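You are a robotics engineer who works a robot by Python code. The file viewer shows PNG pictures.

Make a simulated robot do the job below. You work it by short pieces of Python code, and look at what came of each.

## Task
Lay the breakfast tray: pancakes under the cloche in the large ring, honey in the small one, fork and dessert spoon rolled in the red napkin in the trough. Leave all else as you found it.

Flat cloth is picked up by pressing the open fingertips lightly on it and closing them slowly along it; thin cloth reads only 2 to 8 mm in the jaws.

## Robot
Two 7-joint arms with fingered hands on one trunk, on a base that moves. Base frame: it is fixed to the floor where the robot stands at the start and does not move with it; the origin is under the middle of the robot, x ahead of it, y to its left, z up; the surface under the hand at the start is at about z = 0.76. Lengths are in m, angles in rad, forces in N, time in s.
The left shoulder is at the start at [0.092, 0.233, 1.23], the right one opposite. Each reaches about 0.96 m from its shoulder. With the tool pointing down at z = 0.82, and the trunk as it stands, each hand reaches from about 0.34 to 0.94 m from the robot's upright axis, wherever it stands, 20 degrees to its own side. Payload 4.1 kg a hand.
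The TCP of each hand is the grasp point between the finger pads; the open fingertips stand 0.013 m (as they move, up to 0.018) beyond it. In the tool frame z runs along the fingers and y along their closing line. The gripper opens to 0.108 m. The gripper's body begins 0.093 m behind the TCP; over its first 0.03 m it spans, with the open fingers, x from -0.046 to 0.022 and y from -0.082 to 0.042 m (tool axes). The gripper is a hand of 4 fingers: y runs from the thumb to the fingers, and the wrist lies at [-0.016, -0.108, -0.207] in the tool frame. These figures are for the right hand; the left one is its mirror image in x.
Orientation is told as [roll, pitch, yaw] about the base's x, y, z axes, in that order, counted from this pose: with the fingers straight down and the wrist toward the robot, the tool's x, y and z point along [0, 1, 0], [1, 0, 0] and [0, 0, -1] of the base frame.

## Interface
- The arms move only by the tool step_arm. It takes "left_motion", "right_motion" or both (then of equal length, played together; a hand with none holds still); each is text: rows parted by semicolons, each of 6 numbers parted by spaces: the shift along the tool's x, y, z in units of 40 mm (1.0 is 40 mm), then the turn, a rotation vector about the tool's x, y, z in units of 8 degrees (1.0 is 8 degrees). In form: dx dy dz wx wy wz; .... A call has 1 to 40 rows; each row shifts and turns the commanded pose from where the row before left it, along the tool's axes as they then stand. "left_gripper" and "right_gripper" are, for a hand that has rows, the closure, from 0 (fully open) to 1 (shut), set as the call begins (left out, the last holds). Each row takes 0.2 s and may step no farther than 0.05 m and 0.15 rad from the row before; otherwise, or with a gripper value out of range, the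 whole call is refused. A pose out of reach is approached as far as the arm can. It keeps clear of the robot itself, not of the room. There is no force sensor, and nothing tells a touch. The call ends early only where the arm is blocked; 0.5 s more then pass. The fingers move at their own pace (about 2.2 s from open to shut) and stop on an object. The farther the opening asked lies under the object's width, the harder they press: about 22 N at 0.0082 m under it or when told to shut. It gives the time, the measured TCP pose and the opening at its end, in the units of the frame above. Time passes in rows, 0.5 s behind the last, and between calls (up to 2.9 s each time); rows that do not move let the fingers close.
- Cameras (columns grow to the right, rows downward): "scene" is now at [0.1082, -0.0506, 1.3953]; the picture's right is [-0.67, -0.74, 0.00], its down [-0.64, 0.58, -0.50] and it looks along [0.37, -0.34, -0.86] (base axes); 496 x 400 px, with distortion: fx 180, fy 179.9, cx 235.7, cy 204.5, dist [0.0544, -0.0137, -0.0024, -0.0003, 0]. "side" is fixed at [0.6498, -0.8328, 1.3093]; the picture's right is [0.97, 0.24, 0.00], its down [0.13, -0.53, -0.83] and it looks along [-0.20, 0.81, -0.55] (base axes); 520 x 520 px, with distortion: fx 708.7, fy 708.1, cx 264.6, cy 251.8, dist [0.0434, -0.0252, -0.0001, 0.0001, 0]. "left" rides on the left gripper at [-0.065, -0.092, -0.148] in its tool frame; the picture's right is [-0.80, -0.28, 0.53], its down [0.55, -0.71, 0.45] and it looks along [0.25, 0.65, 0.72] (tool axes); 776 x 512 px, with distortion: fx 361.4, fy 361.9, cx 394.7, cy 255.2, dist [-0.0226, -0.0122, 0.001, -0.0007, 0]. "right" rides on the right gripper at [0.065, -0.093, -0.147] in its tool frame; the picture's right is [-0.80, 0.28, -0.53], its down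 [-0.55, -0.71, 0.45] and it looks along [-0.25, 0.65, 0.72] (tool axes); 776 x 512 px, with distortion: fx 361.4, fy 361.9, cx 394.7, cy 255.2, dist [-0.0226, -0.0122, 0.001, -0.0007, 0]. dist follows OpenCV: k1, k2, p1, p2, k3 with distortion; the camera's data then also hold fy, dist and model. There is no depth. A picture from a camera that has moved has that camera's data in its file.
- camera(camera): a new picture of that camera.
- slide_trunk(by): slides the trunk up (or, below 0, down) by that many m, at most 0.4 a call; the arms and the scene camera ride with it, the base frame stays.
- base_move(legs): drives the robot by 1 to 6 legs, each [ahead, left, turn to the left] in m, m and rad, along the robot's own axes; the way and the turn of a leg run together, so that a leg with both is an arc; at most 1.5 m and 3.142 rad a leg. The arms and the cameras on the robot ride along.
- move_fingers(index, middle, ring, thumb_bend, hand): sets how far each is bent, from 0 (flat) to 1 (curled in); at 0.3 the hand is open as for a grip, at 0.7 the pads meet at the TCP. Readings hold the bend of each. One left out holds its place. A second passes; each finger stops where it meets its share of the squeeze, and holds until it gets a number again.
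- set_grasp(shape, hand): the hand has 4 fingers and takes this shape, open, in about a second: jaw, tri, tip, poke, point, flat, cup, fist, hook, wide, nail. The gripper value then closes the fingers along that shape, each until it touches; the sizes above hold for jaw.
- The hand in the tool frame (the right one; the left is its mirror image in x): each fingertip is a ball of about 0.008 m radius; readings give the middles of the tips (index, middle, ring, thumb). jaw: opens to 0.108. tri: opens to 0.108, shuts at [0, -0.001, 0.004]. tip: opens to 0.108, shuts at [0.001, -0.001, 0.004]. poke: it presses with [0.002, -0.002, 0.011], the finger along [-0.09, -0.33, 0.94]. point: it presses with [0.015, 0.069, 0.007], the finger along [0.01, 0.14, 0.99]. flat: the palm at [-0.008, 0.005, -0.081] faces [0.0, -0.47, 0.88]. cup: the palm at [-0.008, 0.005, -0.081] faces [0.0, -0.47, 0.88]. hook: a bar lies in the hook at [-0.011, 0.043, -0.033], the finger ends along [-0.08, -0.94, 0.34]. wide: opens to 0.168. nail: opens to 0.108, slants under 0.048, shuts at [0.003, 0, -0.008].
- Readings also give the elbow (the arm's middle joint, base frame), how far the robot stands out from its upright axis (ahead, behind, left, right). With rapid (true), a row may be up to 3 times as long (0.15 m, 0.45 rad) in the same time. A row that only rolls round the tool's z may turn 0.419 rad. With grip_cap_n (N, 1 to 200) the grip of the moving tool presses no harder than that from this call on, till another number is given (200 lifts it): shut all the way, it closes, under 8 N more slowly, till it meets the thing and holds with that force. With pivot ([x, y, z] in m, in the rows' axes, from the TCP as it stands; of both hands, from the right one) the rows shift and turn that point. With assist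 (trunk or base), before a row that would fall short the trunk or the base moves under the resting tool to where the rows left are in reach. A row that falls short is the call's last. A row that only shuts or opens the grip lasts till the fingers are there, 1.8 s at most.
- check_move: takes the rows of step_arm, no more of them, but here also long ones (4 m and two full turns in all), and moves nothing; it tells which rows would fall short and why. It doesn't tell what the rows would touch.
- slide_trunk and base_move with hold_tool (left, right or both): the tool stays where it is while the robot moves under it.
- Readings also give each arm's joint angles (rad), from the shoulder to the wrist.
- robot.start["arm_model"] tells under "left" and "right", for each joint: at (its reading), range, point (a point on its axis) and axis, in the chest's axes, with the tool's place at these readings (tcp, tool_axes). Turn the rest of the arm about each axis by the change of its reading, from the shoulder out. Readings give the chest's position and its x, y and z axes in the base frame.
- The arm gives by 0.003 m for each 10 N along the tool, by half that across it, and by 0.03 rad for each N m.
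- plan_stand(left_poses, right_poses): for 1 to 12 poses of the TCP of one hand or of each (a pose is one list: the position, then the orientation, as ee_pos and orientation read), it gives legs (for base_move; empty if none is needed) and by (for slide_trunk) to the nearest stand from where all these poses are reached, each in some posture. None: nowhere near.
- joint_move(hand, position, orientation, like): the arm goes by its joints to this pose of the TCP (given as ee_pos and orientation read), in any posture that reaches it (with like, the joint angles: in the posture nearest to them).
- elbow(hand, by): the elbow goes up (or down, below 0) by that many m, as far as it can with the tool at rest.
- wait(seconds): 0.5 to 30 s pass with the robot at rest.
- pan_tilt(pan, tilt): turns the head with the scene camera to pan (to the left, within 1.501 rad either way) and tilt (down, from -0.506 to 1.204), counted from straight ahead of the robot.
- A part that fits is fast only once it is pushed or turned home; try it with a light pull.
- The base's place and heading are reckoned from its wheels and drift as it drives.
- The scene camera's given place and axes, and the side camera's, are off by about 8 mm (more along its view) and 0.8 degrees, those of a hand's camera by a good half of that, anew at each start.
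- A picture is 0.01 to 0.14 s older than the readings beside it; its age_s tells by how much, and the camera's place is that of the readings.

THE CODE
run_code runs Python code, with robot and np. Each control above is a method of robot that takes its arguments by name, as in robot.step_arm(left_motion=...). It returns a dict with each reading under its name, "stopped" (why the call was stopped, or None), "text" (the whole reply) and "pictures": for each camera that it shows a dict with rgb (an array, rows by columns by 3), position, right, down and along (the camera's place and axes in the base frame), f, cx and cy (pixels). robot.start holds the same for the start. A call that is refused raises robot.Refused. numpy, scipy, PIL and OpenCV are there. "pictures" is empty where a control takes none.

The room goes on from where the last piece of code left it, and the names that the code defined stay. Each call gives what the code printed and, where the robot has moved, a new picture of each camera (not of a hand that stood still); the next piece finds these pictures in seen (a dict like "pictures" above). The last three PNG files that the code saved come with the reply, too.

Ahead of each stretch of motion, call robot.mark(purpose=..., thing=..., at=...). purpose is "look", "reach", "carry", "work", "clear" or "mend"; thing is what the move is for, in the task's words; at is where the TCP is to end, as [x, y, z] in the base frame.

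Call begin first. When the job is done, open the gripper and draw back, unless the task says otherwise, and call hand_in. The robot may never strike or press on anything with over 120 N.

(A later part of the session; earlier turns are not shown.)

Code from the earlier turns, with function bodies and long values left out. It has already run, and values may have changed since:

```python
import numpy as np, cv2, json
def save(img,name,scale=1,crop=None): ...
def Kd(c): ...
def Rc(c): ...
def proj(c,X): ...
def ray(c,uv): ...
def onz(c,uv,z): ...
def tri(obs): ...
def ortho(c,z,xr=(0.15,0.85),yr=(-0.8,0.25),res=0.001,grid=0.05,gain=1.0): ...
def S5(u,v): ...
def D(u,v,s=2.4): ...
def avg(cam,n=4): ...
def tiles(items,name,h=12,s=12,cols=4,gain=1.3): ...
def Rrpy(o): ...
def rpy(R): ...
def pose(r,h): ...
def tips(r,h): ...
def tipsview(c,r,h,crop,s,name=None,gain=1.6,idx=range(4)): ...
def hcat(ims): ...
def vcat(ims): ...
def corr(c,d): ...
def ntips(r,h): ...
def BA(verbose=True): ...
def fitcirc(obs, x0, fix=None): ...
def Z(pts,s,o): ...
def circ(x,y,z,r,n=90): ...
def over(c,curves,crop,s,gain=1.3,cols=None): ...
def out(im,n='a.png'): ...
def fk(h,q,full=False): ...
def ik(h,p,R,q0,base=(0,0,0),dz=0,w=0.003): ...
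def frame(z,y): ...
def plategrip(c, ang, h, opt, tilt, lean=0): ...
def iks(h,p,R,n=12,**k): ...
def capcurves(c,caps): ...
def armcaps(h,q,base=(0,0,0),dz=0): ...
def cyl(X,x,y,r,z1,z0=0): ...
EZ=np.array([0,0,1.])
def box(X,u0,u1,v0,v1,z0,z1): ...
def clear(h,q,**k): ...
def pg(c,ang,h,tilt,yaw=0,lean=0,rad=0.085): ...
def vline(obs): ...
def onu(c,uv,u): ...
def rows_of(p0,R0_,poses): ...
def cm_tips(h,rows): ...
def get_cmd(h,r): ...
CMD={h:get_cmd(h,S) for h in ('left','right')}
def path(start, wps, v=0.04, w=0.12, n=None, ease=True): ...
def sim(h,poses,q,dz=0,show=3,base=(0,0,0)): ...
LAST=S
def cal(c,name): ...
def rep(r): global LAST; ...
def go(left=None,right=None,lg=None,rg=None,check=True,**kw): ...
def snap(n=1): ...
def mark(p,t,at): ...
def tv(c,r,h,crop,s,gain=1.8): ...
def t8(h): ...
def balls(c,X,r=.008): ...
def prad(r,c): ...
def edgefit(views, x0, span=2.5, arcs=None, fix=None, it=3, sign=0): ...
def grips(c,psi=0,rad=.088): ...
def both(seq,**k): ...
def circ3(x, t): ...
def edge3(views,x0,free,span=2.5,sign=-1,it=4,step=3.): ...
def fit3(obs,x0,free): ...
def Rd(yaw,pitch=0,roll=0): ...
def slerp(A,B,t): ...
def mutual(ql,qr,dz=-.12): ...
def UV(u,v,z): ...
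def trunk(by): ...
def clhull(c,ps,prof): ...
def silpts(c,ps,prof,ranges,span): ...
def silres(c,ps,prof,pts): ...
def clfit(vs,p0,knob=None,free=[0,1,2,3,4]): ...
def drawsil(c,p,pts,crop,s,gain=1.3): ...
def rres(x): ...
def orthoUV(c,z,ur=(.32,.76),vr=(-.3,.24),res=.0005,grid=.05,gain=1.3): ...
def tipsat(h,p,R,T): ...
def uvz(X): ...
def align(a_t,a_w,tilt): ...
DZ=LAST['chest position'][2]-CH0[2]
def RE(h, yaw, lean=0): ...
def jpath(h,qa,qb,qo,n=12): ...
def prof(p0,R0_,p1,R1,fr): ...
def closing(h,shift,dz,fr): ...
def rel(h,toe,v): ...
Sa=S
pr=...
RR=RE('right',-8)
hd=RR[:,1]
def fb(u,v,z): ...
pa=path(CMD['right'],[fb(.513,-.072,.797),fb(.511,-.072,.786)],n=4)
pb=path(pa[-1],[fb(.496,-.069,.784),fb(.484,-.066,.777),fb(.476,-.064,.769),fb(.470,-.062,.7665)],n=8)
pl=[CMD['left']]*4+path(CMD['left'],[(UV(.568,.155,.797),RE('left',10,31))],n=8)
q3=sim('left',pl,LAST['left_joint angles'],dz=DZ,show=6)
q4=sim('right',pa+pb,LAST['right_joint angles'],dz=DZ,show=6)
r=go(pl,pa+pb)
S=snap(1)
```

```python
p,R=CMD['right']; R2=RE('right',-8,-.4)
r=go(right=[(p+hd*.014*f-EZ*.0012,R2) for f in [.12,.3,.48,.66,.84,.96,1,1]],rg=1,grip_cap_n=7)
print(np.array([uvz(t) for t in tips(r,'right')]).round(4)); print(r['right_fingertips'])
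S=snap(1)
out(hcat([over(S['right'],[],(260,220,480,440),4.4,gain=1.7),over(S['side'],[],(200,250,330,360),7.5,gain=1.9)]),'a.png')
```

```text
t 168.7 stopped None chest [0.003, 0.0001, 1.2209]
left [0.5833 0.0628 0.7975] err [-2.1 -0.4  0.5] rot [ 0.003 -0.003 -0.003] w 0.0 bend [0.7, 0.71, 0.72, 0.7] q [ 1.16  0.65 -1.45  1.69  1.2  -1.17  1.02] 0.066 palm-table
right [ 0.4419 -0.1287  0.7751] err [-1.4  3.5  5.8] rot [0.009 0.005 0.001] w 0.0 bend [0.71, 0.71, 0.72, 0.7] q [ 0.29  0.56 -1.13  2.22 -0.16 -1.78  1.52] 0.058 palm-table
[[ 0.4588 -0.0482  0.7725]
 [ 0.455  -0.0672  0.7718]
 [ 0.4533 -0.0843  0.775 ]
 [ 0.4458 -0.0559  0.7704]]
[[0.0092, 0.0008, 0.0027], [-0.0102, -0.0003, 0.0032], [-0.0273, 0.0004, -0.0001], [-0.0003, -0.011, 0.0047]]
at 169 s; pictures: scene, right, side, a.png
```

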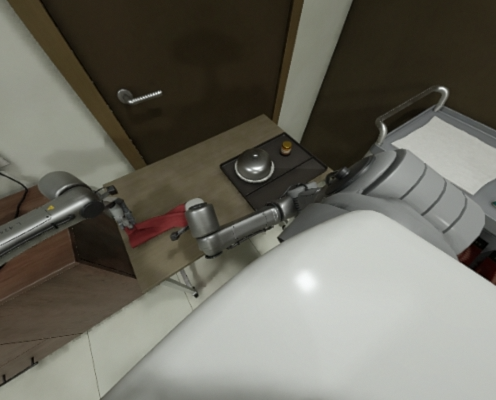

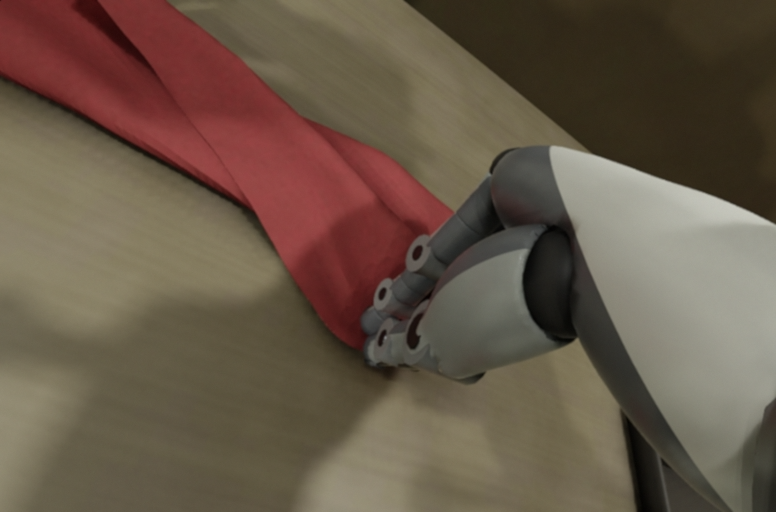

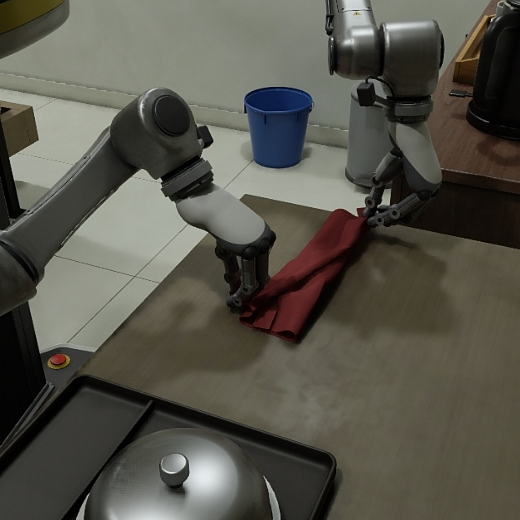

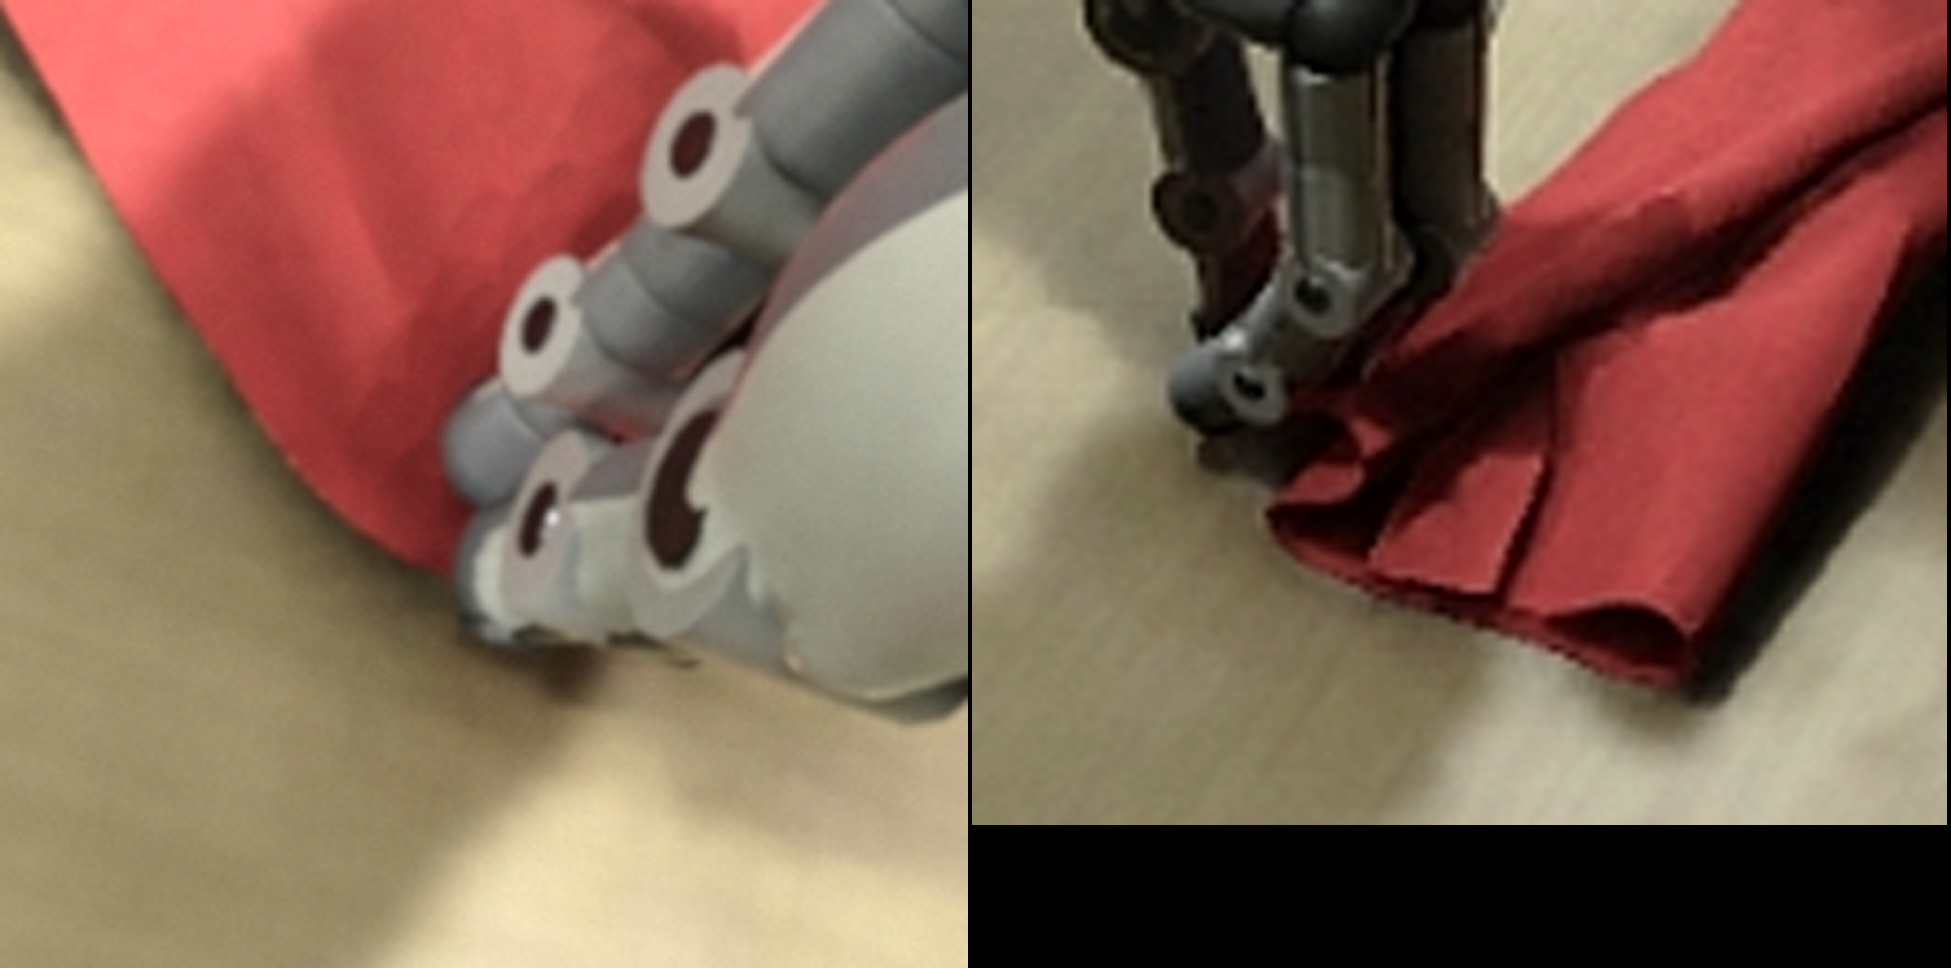

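```python
p,R=CMD['right']
r=go(right=path(CMD['right'],[(UV(.472,-.060,.802),RE('right',-6,2))],n=4))
S=snap(1)
out(hcat([over(S['right'],[],(220,180,480,440),3.7,gain=1.7),over(S['side'],[],(200,240,330,360),7.5,gain=1.9)]),'a.png'); print(r['right_fingertips'])
```

```text
t 170.1 stopped None chest [0.0055, -0.0008, 1.2198]
left [0.584  0.0627 0.7972] err [-1.4 -0.5  0.2] rot [ 0.002 -0.001 -0.003] w 0.0 bend [0.7, 0.71, 0.72, 0.7] q [ 1.16  0.65 -1.45  1.7   1.2  -1.17  1.02] 0.065 palm-table
right [ 0.4554 -0.1316  0.802 ] err [-1.2  2.3  0. ] rot [-0.003  0.     0.002] w 0.0 bend [0.7, 0.71, 0.71, 0.7] q [ 0.34  0.56 -1.07  2.27 -0.05 -1.84  1.44] 0.085 upper-tray
[[0.008, 0.001, 0.0039], [-0.0103, 0.0015, 0.0045], [-0.0275, 0.003, 0.0], [0.0006, -0.0089, 0.0036]]
at 170 s; pictures: scene, right, side, a.png
```

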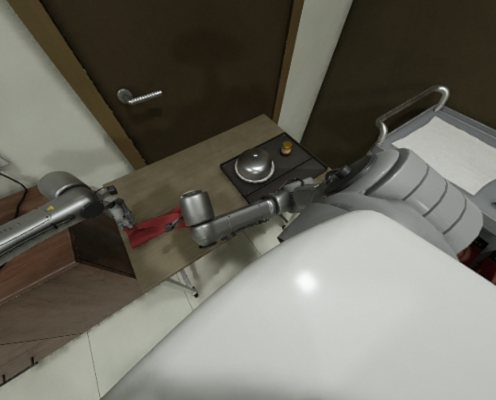

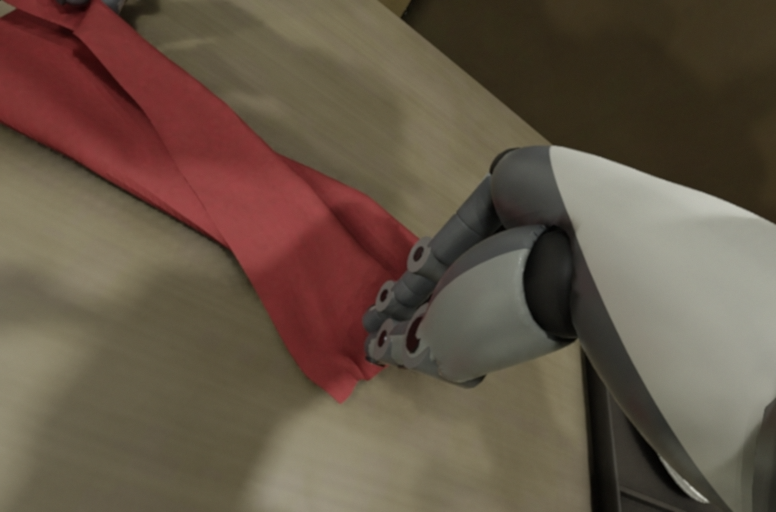

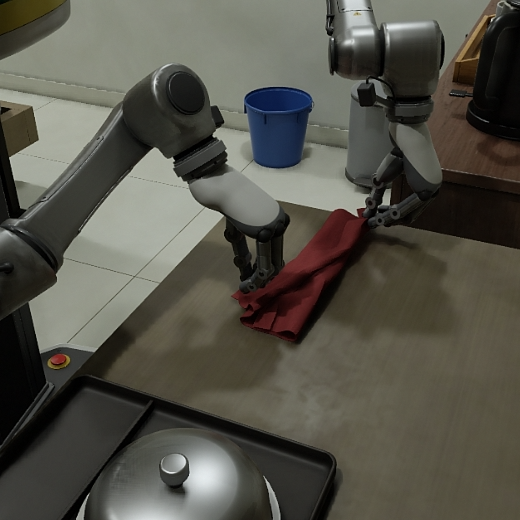

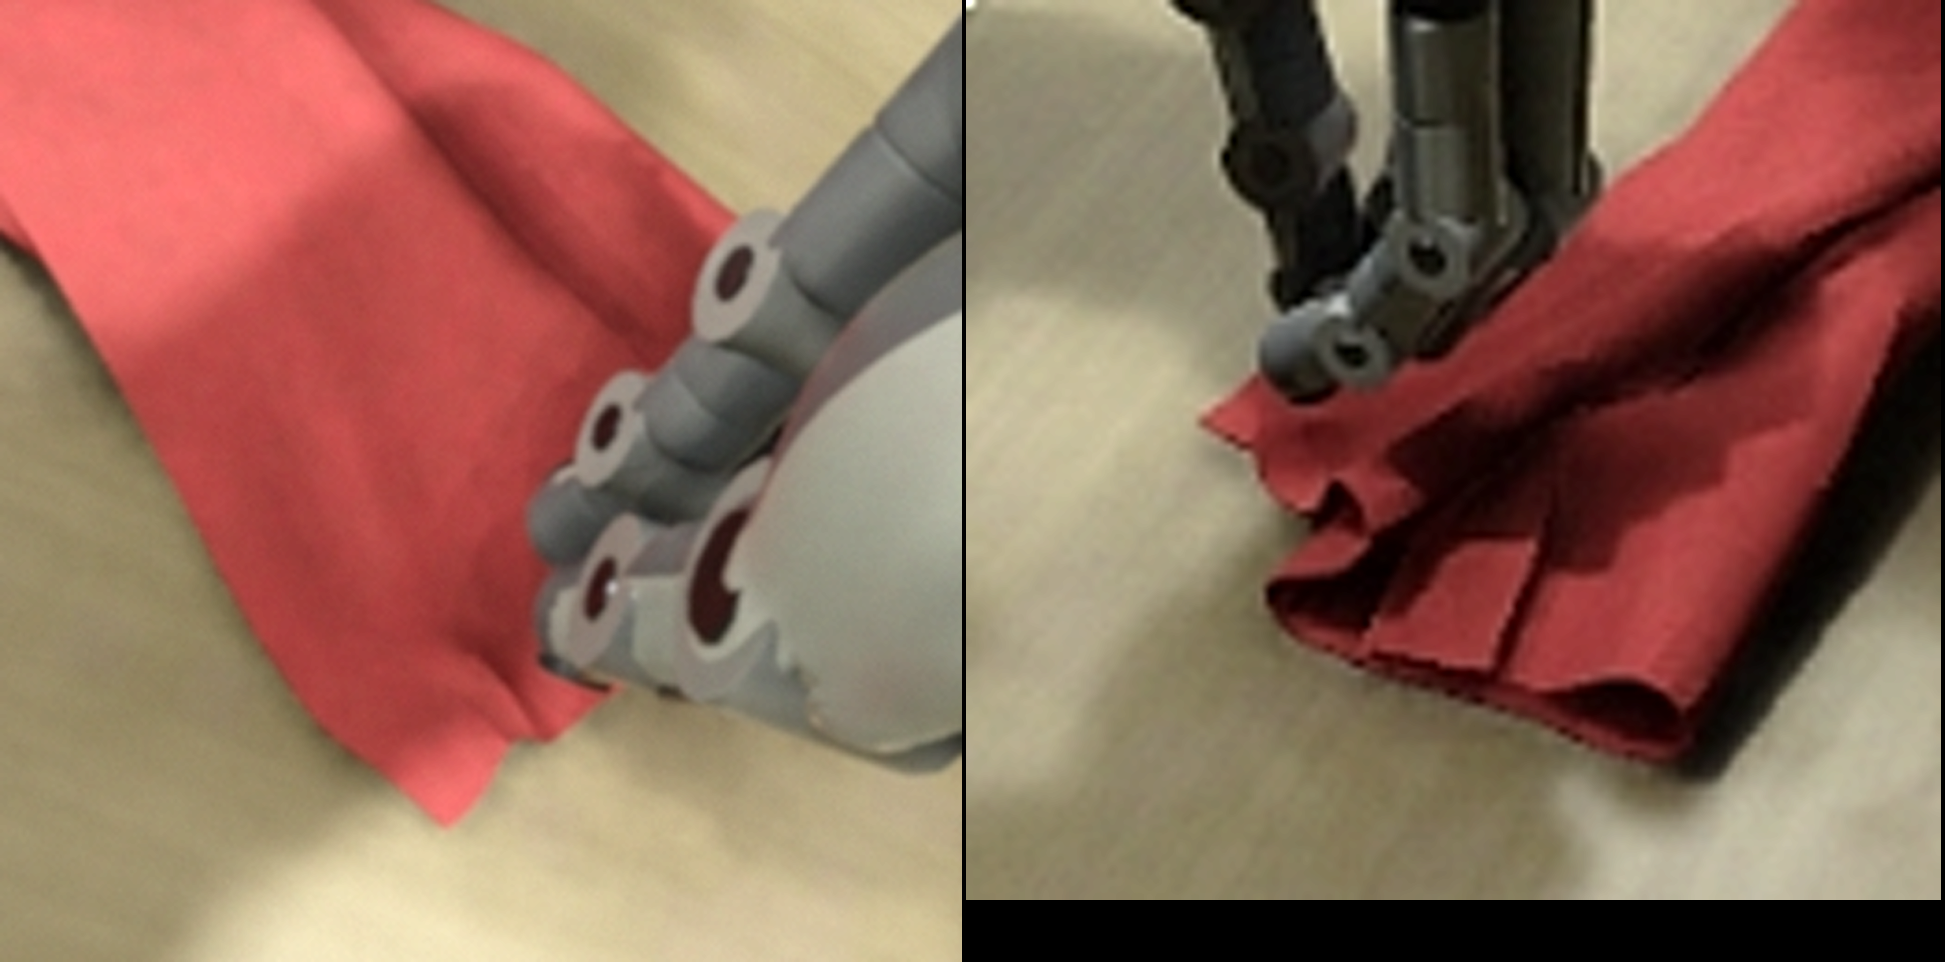

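```python
out(hcat([orthoUV(S['right'],.763,ur=(.38,.62),vr=(-.14,.22),res=.0004,grid=.02,gain=1.6),orthoUV(S['side'],.763,ur=(.38,.62),vr=(-.14,.22),res=.0004,grid=.02,gain=1.9)]),'b.png')
for n,a,b in (('corner',(340.3,403),(231.2,295.8)),):
    X,e=tri([(S['right'],np.array(a)),(S['side'],np.array(b))]); print(n,uvz(X),e)
```

```text
corner [ 0.4408 -0.0588  0.761 ] [array([-0.1, -0.5]), array([-0.2,  0. ])]
at 170 s; pictures: b.png
```

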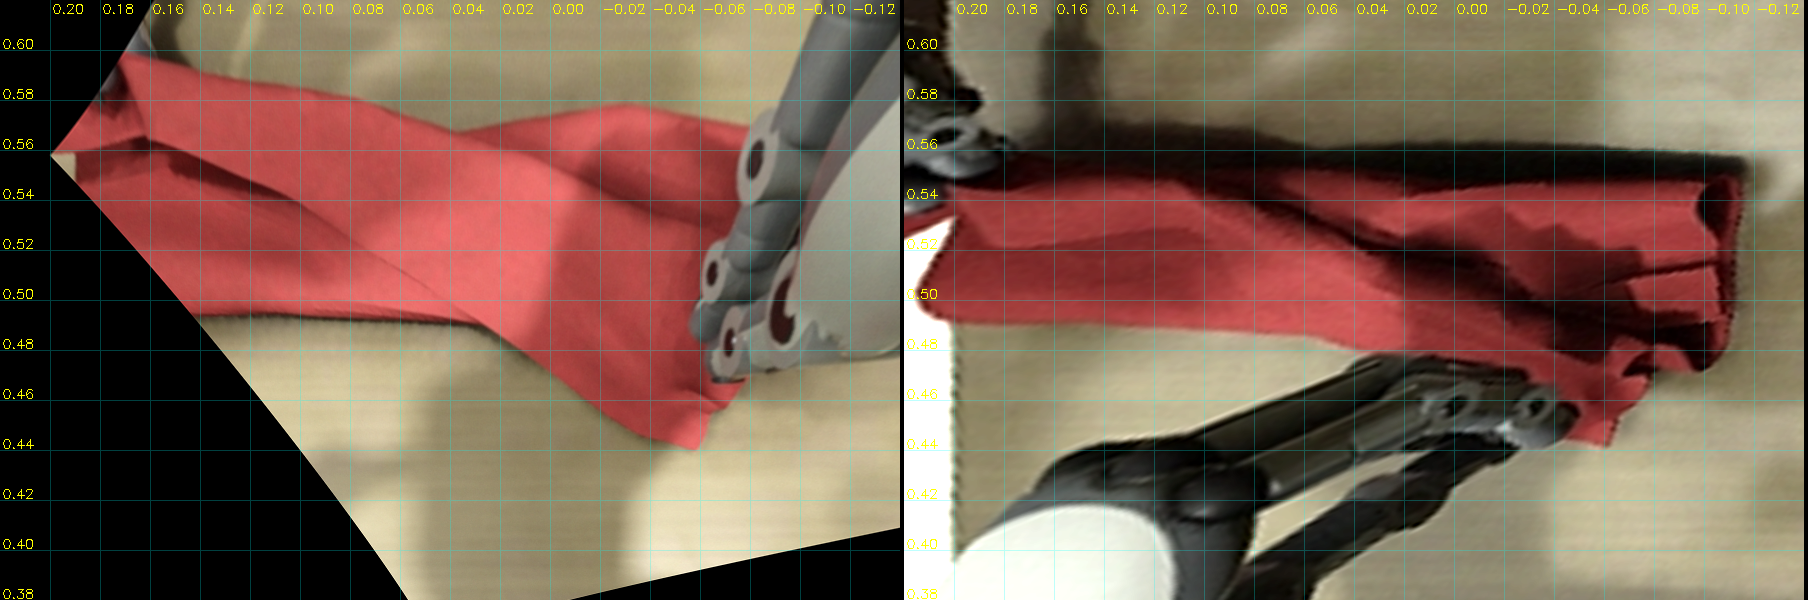

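```python
mark('mend','red napkin, right corner of the flap',UV(.432,-.047,.77))
RR=RE('right',-10,0); hd=RR[:,1]
def fb(u,v,z): return (UV(u,v,z+.004)-hd*.0245,RR)
pa=path(CMD['right'],[fb(.463,-.047,.782),fb(.459,-.046,.7675)],n=5)
pb=path(pa[-1],[fb(.419,-.047,.767)],n=6)
pc=path(pb[-1],[fb(.421,-.047,.776),fb(.44,-.048,.781),fb(.455,-.05,.779)],n=4)
pl=path(CMD['left'],[(UV(.545,.153,.812),RE('left',10,27)),(UV(.52,.15,.822),RE('left',10,22))],n=11)
pl+=[pl[-1]]*4
q3=sim('left',pl,LAST['left_joint angles'],dz=DZ,show=7); q4=sim('right',pa+pb+pc,LAST['right_joint angles'],dz=DZ,show=5); print(mutual(q3,q4,DZ))
r=go(pl,pa+pb+pc,rg=.70,grip_cap_n=200)
print(np.array([uvz(t) for t in tips(r,'right')]).round(4))
S=snap(1)
out(hcat([over(S['right'],[],(100,130,480,512),2.6,gain=1.5),over(S['side'],[],(190,250,320,360),7.5,gain=1.9)]),'a.png')
out(hcat([orthoUV(S['right'],.762,ur=(.36,.62),vr=(-.14,.22),res=.0004,grid=.02,gain=1.6),orthoUV(S['side'],.762,ur=(.36,.62),vr=(-.14,.22),res=.0004,grid=.02,gain=1.9)]),'b.png')
```

```text
0 0.000 [ 1.15  0.65 -1.45  1.69  1.2  -1.16  1.02] [0.43 0.38 1.12] 0.063 palm-table
7 0.000 [ 1.11  0.74 -1.46  1.93  1.   -1.18  1.2 ] [0.41 0.41 1.13] 0.088 palm-table
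14 0.000 [ 1.1   0.76 -1.46  2.    0.93 -1.19  1.26] [0.41 0.42 1.12] 0.093 palm-table
0 0.000 [ 0.33  0.55 -1.08  2.26 -0.07 -1.84  1.46] [ 0.22 -0.41  0.91] 0.082 palm-table
5 0.000 [ 0.27  0.49 -1.18  2.21 -0.22 -1.85  1.55] [ 0.19 -0.39  0.89] 0.053 palm-table
10 0.000 [ 0.23  0.49 -1.25  2.26 -0.3  -1.9   1.57] [ 0.17 -0.39  0.88] 0.052 palm-table
14 0.000 [ 0.28  0.5  -1.17  2.24 -0.21 -1.88  1.53] [ 0.19 -0.39  0.89] 0.064 palm-table
(0.118, 'j6', 'cam')
t 175.2 stopped None chest [0.0041, -0.0008, 1.2208]
left [0.5376 0.0658 0.822 ] err [ 0.4 -0.1  0. ] rot [ 0.001  0.003 -0.   ] w 0.0 bend [0.68, 0.71, 0.72, 0.7] q [ 1.11  0.76 -1.47  2.01  0.93 -1.19  1.27] 0.097 palm-table
right [ 0.419  -0.1128  0.7825] err [ 0.8  0.5 -0.5] rot [ 0.002  0.006 -0.004] w 0.0324 bend [0.58, 0.59, 0.58, 0.58] q [ 0.28  0.5  -1.18  2.26 -0.21 -1.9   1.54] 0.069 palm-table
[[ 0.4569 -0.0405  0.779 ]
 [ 0.4525 -0.0588  0.778 ]
 [ 0.4516 -0.076   0.782 ]
 [ 0.4079 -0.0431  0.78  ]]
at 175 s; pictures: scene, right, left, side, a.png, b.png
```

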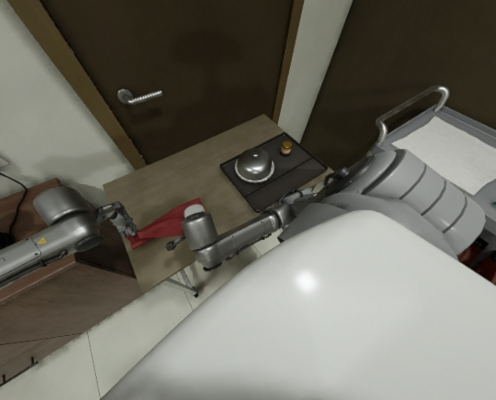

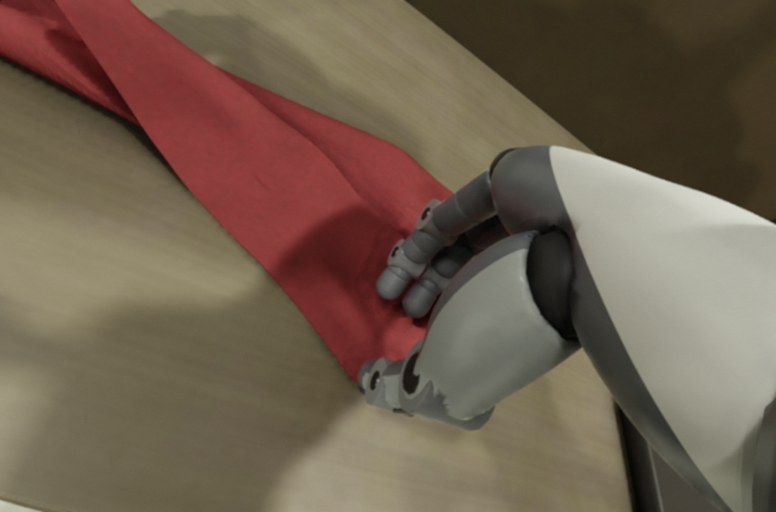

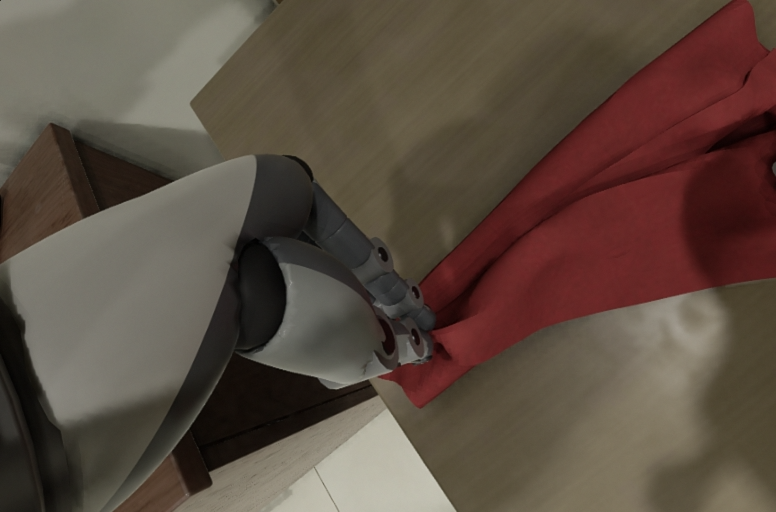

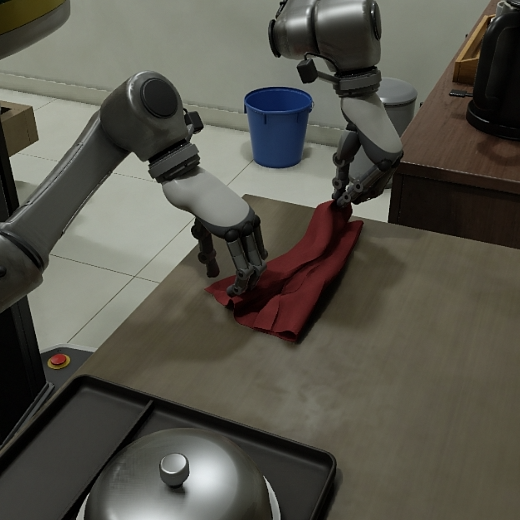

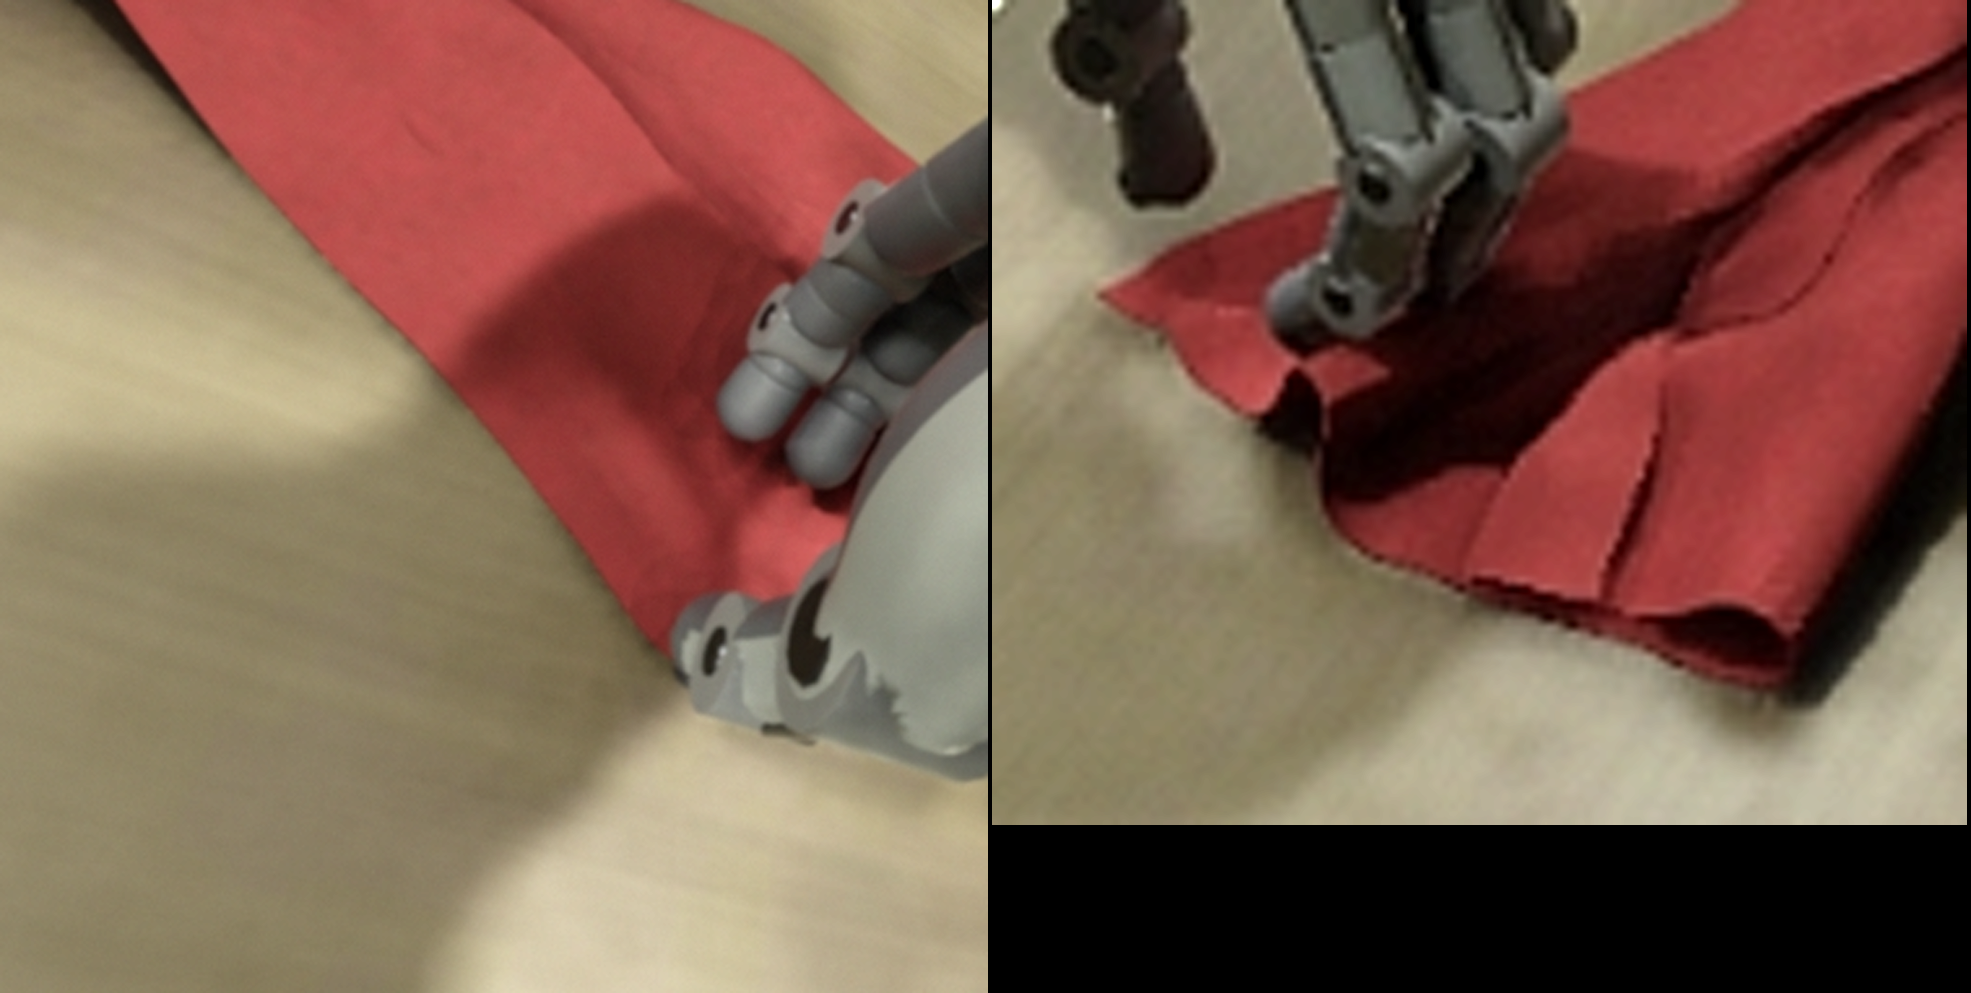

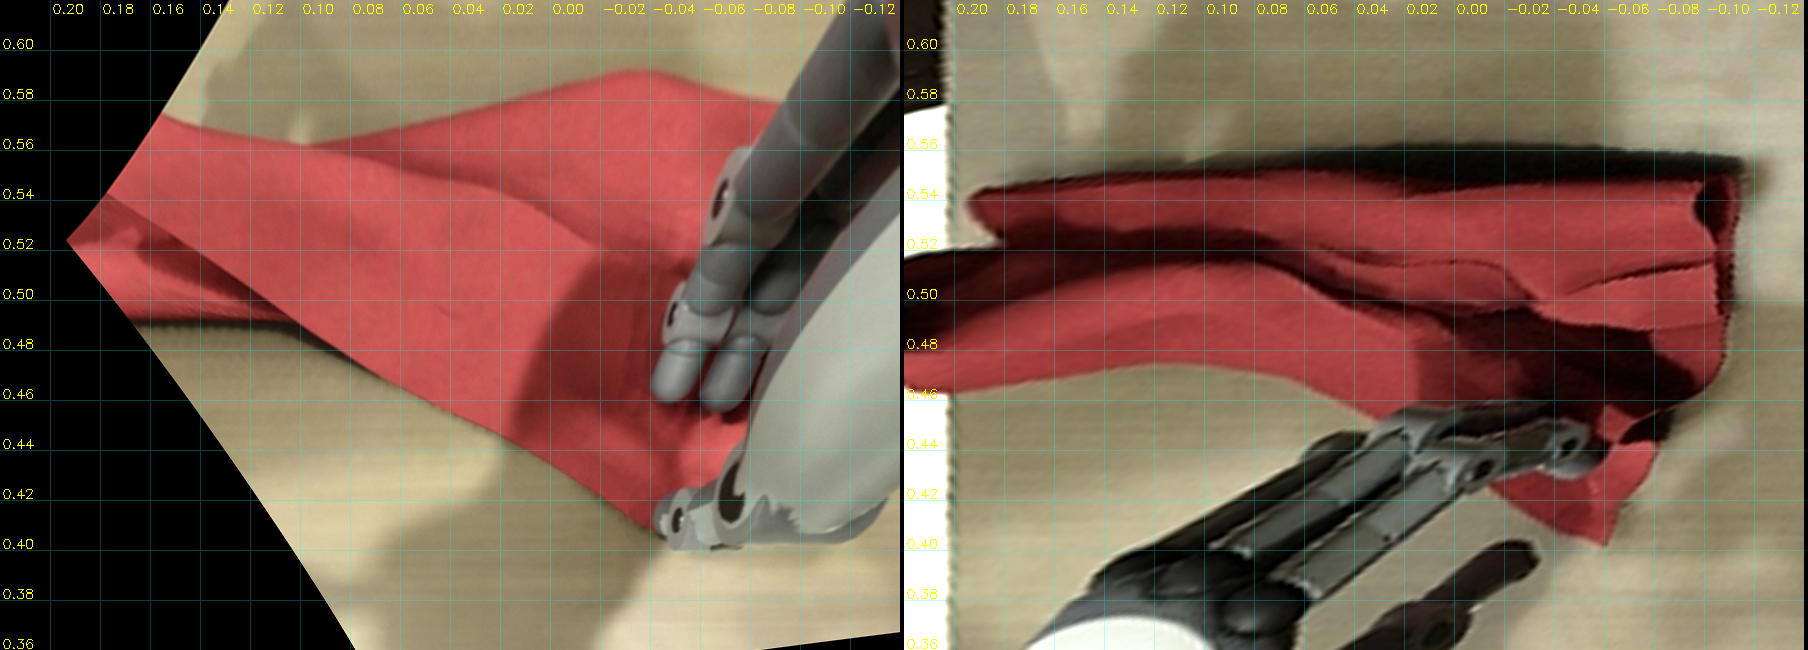

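```python
RR=RE('right',-10,-.3); hd=RE('right',-10,0)[:,1]
tgt=UV(.459,-.053,.7690)-hd*.0245
r=go(right=prof(*CMD['right'],tgt,RR,[.45,.8,1]))
print(np.array([uvz(t) for t in tips(r,'right')]).round(4)); print(r['right_fingertips'])
S=snap(1)
out(hcat([over(S['right'],[],(280,230,480,440),4.6,gain=1.8),over(S['side'],[],(190,250,290,340),9.5,gain=2.1)]),'a.png')
```

```text
t 179.5 stopped None chest [0.0044, 0.0003, 1.2205]
left [0.5373 0.0662 0.8219] err [ 0.1  0.3 -0.1] rot [ 0.001  0.003 -0.   ] w 0.0 bend [0.68, 0.71, 0.72, 0.7] q [ 1.11  0.76 -1.47  2.01  0.93 -1.19  1.27] 0.097 palm-table
right [ 0.4212 -0.1159  0.7719] err [-0.5  1.   2.9] rot [ 0.001  0.005 -0.004] w 0.0328 bend [0.59, 0.59, 0.58, 0.58] q [ 0.27  0.52 -1.17  2.23 -0.22 -1.86  1.55] 0.057 palm-table
[[ 0.458  -0.0432  0.7681]
 [ 0.4552 -0.0616  0.7675]
 [ 0.4543 -0.0787  0.7716]
 [ 0.4093 -0.0453  0.7686]]
[[0.0088, 0.0226, 0.0038], [-0.0098, 0.0231, 0.0044], [-0.0268, 0.0252, 0.0003], [-0.0019, -0.025, 0.0033]]
at 180 s; pictures: scene, right, side, a.png
```

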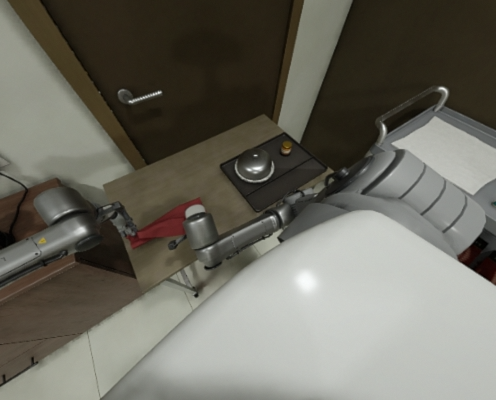

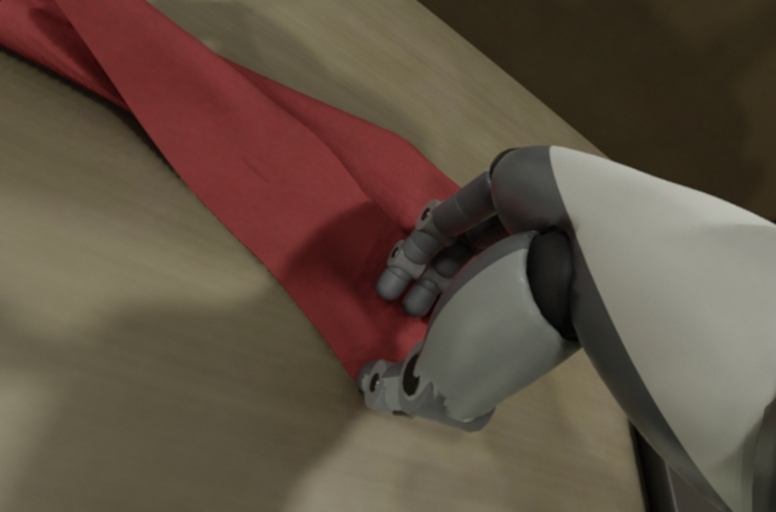

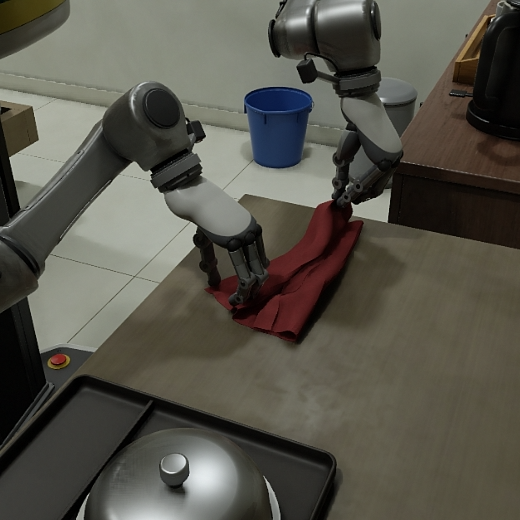

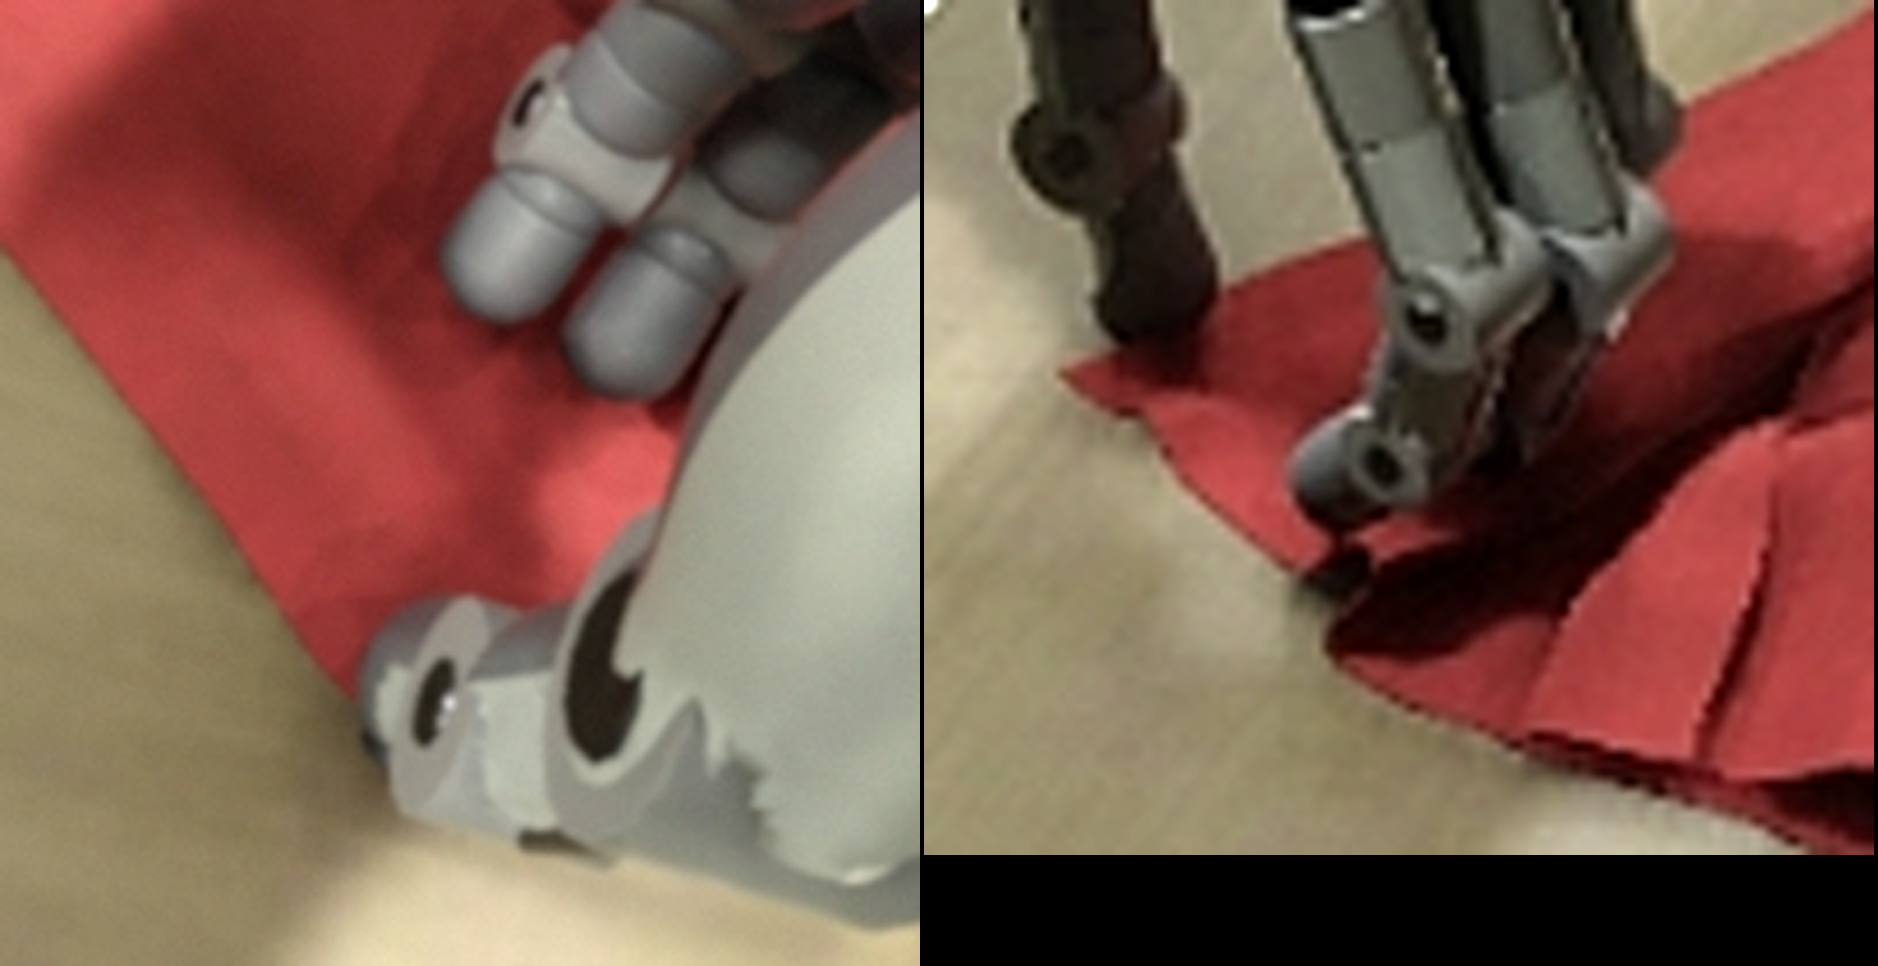

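```python
p,R=CMD['right']
r=go(right=[(p+hd*.002*f-EZ*.0013,R) for f in [.12,.3,.48,.66,.84,.96,1,1]],rg=1,grip_cap_n=7)
print(np.array([uvz(t) for t in tips(r,'right')]).round(4)); print(r['right_fingertips'])
S=snap(1)
out(hcat([over(S['right'],[],(230,180,480,440),3.7,gain=1.8),over(S['side'],[],(190,250,290,340),9.5,gain=2.1)]),'a.png')
```

```text
t 184.8 stopped None chest [0.002, 0.0006, 1.2211]
left [0.5371 0.0661 0.8224] err [-0.1  0.2  0.4] rot [ 0.001  0.003 -0.   ] w 0.0 bend [0.68, 0.71, 0.72, 0.7] q [ 1.11  0.76 -1.47  2.01  0.93 -1.19  1.27] 0.097 palm-table
right [ 0.4225 -0.1167  0.7743] err [-1.1  0.9  6.6] rot [0.002 0.009 0.   ] w 0.0 bend [0.71, 0.71, 0.72, 0.7] q [ 0.28  0.52 -1.17  2.23 -0.21 -1.86  1.54] 0.059 palm-table
[[ 0.4383 -0.0391  0.7702]
 [ 0.4349 -0.0568  0.7691]
 [ 0.4303 -0.075   0.7735]
 [ 0.4222 -0.0455  0.7698]]
[[0.0096, 0.001, 0.0041], [-0.0084, 0.0007, 0.0052], [-0.0271, -0.0007, 0.0008], [0.0005, -0.0137, 0.0046]]
at 185 s; pictures: scene, right, side, a.png
```

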